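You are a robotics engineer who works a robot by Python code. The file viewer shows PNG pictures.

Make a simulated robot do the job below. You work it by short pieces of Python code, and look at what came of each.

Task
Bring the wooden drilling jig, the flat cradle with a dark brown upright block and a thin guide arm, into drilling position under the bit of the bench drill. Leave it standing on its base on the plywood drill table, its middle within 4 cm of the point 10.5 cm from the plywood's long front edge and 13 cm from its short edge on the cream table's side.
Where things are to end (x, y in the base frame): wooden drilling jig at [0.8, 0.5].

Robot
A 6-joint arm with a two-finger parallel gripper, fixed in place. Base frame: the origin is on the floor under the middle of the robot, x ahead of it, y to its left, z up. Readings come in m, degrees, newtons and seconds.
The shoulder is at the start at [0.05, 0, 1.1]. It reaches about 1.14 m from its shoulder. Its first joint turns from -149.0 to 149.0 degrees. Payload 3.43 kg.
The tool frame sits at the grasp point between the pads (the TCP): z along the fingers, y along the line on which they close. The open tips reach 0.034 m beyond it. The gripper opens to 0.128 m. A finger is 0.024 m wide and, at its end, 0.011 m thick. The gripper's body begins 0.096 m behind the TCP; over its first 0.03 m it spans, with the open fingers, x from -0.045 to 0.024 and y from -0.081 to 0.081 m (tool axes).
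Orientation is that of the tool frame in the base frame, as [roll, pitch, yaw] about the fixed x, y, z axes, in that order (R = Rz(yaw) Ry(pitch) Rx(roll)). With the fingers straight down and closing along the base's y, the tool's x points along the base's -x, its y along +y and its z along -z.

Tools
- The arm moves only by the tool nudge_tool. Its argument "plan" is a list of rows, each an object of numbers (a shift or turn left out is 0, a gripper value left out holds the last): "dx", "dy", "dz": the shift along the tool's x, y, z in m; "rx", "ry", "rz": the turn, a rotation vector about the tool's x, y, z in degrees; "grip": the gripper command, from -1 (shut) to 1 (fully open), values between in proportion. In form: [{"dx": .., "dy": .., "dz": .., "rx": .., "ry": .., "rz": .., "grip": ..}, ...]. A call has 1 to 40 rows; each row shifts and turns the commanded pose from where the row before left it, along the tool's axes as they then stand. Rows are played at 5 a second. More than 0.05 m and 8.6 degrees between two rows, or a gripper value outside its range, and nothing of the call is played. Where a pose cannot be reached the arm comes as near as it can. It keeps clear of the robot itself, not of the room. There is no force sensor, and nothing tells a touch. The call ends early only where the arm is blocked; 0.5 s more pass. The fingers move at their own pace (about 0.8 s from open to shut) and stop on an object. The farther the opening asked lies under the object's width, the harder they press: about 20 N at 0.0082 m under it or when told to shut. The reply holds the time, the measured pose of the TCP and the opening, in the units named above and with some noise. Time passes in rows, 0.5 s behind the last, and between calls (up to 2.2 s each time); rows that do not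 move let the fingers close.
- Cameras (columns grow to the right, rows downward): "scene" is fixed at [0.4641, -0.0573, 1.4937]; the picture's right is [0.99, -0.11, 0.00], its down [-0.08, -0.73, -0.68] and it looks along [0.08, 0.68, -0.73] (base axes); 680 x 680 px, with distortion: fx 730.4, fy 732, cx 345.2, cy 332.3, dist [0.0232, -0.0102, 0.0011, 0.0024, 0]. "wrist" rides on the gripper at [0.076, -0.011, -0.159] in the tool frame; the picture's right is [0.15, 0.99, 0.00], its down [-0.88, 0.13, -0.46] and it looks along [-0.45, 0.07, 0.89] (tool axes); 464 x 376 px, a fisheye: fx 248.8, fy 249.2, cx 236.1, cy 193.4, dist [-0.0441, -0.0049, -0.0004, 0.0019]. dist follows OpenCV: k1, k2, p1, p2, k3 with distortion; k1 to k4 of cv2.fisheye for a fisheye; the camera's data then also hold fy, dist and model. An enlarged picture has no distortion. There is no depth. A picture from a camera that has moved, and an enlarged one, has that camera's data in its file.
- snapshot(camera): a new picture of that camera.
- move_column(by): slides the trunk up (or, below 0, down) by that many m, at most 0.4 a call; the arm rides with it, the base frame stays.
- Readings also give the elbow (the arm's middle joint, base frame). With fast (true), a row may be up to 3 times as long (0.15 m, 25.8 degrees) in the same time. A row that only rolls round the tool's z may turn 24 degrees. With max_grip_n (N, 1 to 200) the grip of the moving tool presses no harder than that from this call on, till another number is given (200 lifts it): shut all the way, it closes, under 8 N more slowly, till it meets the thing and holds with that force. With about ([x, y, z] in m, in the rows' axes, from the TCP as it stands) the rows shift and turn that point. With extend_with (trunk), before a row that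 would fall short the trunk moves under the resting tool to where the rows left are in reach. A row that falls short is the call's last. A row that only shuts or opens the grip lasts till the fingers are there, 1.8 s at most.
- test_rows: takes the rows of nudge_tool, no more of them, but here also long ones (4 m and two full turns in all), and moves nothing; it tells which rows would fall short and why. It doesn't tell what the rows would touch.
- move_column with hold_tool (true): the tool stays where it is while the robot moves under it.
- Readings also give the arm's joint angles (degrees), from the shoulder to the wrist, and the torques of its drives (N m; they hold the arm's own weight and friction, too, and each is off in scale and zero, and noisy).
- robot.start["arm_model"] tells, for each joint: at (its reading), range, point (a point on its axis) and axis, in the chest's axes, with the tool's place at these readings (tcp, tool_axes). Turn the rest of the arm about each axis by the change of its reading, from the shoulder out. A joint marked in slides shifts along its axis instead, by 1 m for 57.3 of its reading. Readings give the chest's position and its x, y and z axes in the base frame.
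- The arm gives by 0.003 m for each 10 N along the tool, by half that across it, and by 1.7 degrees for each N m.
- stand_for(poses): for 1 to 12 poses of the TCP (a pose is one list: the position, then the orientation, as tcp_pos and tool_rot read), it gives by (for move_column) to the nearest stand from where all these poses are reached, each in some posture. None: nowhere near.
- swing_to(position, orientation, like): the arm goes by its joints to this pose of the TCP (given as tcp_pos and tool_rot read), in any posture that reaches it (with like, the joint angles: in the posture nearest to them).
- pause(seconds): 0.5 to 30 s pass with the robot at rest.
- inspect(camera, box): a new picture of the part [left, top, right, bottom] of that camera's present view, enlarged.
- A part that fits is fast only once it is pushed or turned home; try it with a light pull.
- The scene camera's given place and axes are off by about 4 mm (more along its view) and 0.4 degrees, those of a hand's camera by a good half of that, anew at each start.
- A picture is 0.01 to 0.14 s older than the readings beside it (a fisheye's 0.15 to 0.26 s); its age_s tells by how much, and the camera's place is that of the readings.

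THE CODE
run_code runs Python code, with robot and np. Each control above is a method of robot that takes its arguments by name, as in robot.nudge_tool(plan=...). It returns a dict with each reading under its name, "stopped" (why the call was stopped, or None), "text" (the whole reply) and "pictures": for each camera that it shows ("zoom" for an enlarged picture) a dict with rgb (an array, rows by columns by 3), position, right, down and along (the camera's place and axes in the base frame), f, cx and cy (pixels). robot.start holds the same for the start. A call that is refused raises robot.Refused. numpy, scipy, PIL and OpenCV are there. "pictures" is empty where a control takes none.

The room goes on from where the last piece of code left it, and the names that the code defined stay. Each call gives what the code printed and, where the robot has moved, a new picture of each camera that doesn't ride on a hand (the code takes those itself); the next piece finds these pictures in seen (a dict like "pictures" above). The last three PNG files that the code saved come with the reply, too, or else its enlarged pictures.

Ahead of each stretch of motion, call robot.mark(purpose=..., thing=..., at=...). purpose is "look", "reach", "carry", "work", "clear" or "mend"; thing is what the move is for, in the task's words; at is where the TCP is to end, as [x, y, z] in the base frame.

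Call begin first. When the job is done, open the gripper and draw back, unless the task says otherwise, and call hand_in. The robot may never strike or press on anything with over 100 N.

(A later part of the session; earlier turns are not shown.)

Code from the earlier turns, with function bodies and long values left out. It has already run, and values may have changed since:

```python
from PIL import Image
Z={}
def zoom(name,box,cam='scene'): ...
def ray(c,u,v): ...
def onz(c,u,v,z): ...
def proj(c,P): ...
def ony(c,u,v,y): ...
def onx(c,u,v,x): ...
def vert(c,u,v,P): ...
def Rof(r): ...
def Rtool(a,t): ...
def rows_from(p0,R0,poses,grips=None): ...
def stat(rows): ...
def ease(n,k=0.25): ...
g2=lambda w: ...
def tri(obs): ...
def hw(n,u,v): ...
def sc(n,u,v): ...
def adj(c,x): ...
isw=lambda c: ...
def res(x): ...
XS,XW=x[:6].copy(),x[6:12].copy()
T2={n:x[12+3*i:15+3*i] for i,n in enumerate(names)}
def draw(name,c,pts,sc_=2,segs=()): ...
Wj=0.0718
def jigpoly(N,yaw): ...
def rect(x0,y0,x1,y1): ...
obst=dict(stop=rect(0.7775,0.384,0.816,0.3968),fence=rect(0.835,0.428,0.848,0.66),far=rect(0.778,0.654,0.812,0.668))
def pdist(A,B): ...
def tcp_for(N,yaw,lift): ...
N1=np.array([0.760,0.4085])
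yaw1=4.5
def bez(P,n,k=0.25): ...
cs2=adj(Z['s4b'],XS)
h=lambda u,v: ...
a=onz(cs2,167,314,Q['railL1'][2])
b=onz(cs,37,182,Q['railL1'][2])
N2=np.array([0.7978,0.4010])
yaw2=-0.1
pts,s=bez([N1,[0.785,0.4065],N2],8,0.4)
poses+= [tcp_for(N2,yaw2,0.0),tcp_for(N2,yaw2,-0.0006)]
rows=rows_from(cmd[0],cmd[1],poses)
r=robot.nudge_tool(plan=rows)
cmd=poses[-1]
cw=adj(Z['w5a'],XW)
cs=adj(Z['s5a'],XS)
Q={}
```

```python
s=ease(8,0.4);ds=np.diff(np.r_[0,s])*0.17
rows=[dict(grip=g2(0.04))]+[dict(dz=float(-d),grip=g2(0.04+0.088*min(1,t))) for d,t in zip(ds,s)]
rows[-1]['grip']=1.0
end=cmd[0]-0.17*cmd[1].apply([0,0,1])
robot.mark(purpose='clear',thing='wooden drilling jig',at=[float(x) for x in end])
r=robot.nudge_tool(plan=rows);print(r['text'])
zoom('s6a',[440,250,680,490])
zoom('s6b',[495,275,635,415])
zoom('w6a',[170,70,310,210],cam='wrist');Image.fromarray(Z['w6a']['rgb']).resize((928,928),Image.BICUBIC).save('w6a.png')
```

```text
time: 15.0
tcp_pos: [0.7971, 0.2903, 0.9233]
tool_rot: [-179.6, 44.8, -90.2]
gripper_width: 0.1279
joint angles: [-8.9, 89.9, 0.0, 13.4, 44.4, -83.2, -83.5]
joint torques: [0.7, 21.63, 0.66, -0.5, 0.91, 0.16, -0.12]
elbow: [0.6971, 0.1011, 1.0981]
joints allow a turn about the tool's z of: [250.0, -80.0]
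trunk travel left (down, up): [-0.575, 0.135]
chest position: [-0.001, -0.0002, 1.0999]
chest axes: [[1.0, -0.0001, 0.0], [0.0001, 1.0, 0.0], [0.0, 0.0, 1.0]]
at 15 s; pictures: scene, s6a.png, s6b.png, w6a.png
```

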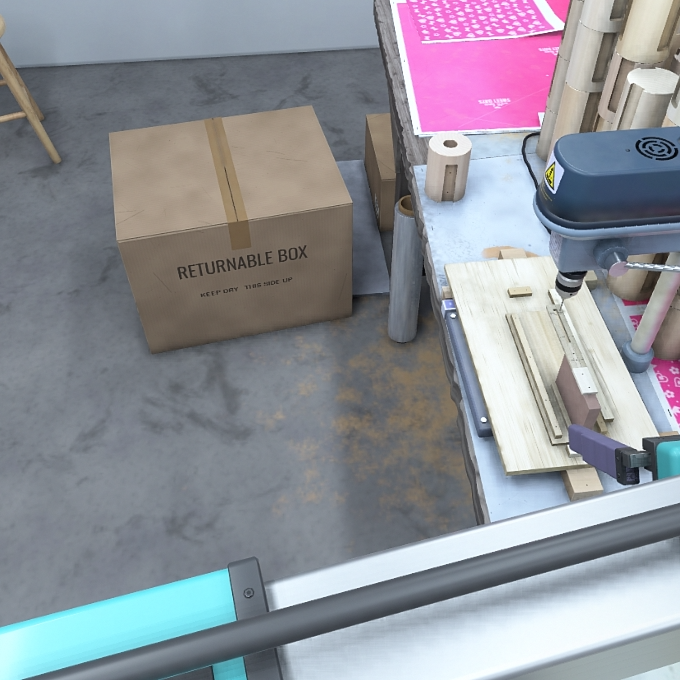

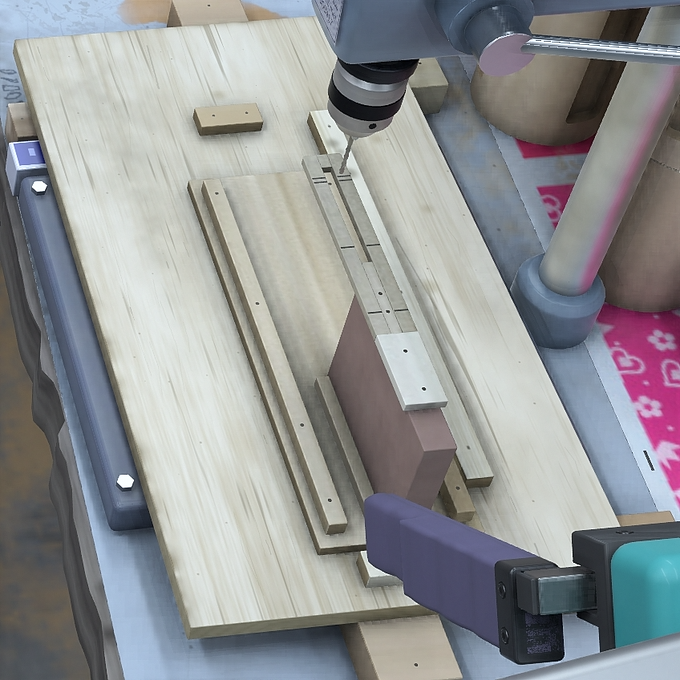

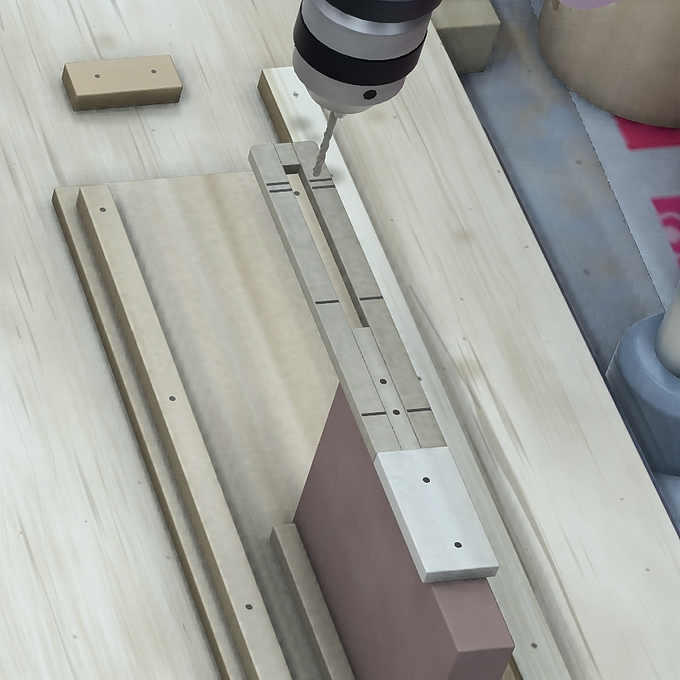

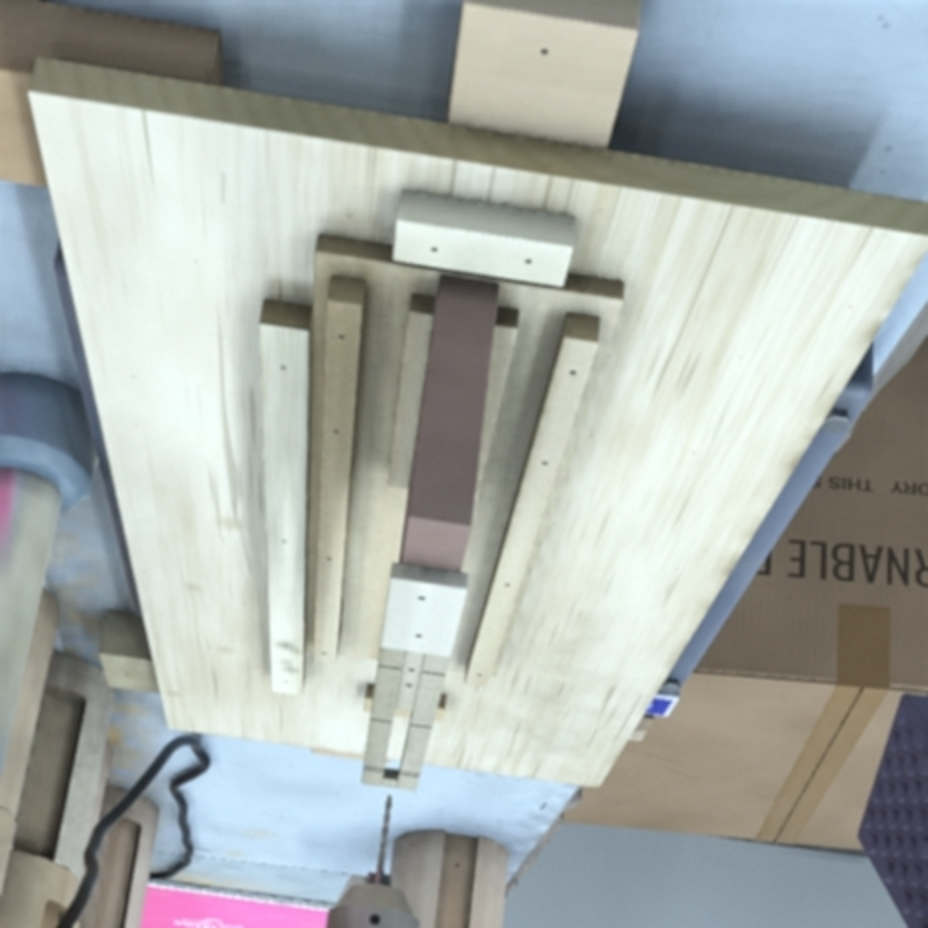

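```python
cs=adj(Z['s6a'],XS)
nl=onz(cs,320,549,0.7575);fl=onz(cs,188,181,0.7575);pl=onz(cs,190,627,0.7517);pf=onz(cs,15,40,0.7517)
mid=(nl+fl)/2+[Wj/2,0,0]
print(nl,fl,pl,pf,mid,'from front edge',mid[0]-(pl[0]+pf[0])/2,'from short edge',mid[1]-pl[1])
```

```text
[0.7623 0.4023 0.7575] [0.7622 0.6191 0.7575] [0.6999 0.3746 0.7517] [0.7001 0.7361 0.7517] [0.7982 0.5107 0.7575] from front edge 0.09815345302508471 from short edge 0.1360727376051558
at 15 s; pictures: none, as the robot has not moved
```

Request:
hand_in()

```text
Handed in.
```

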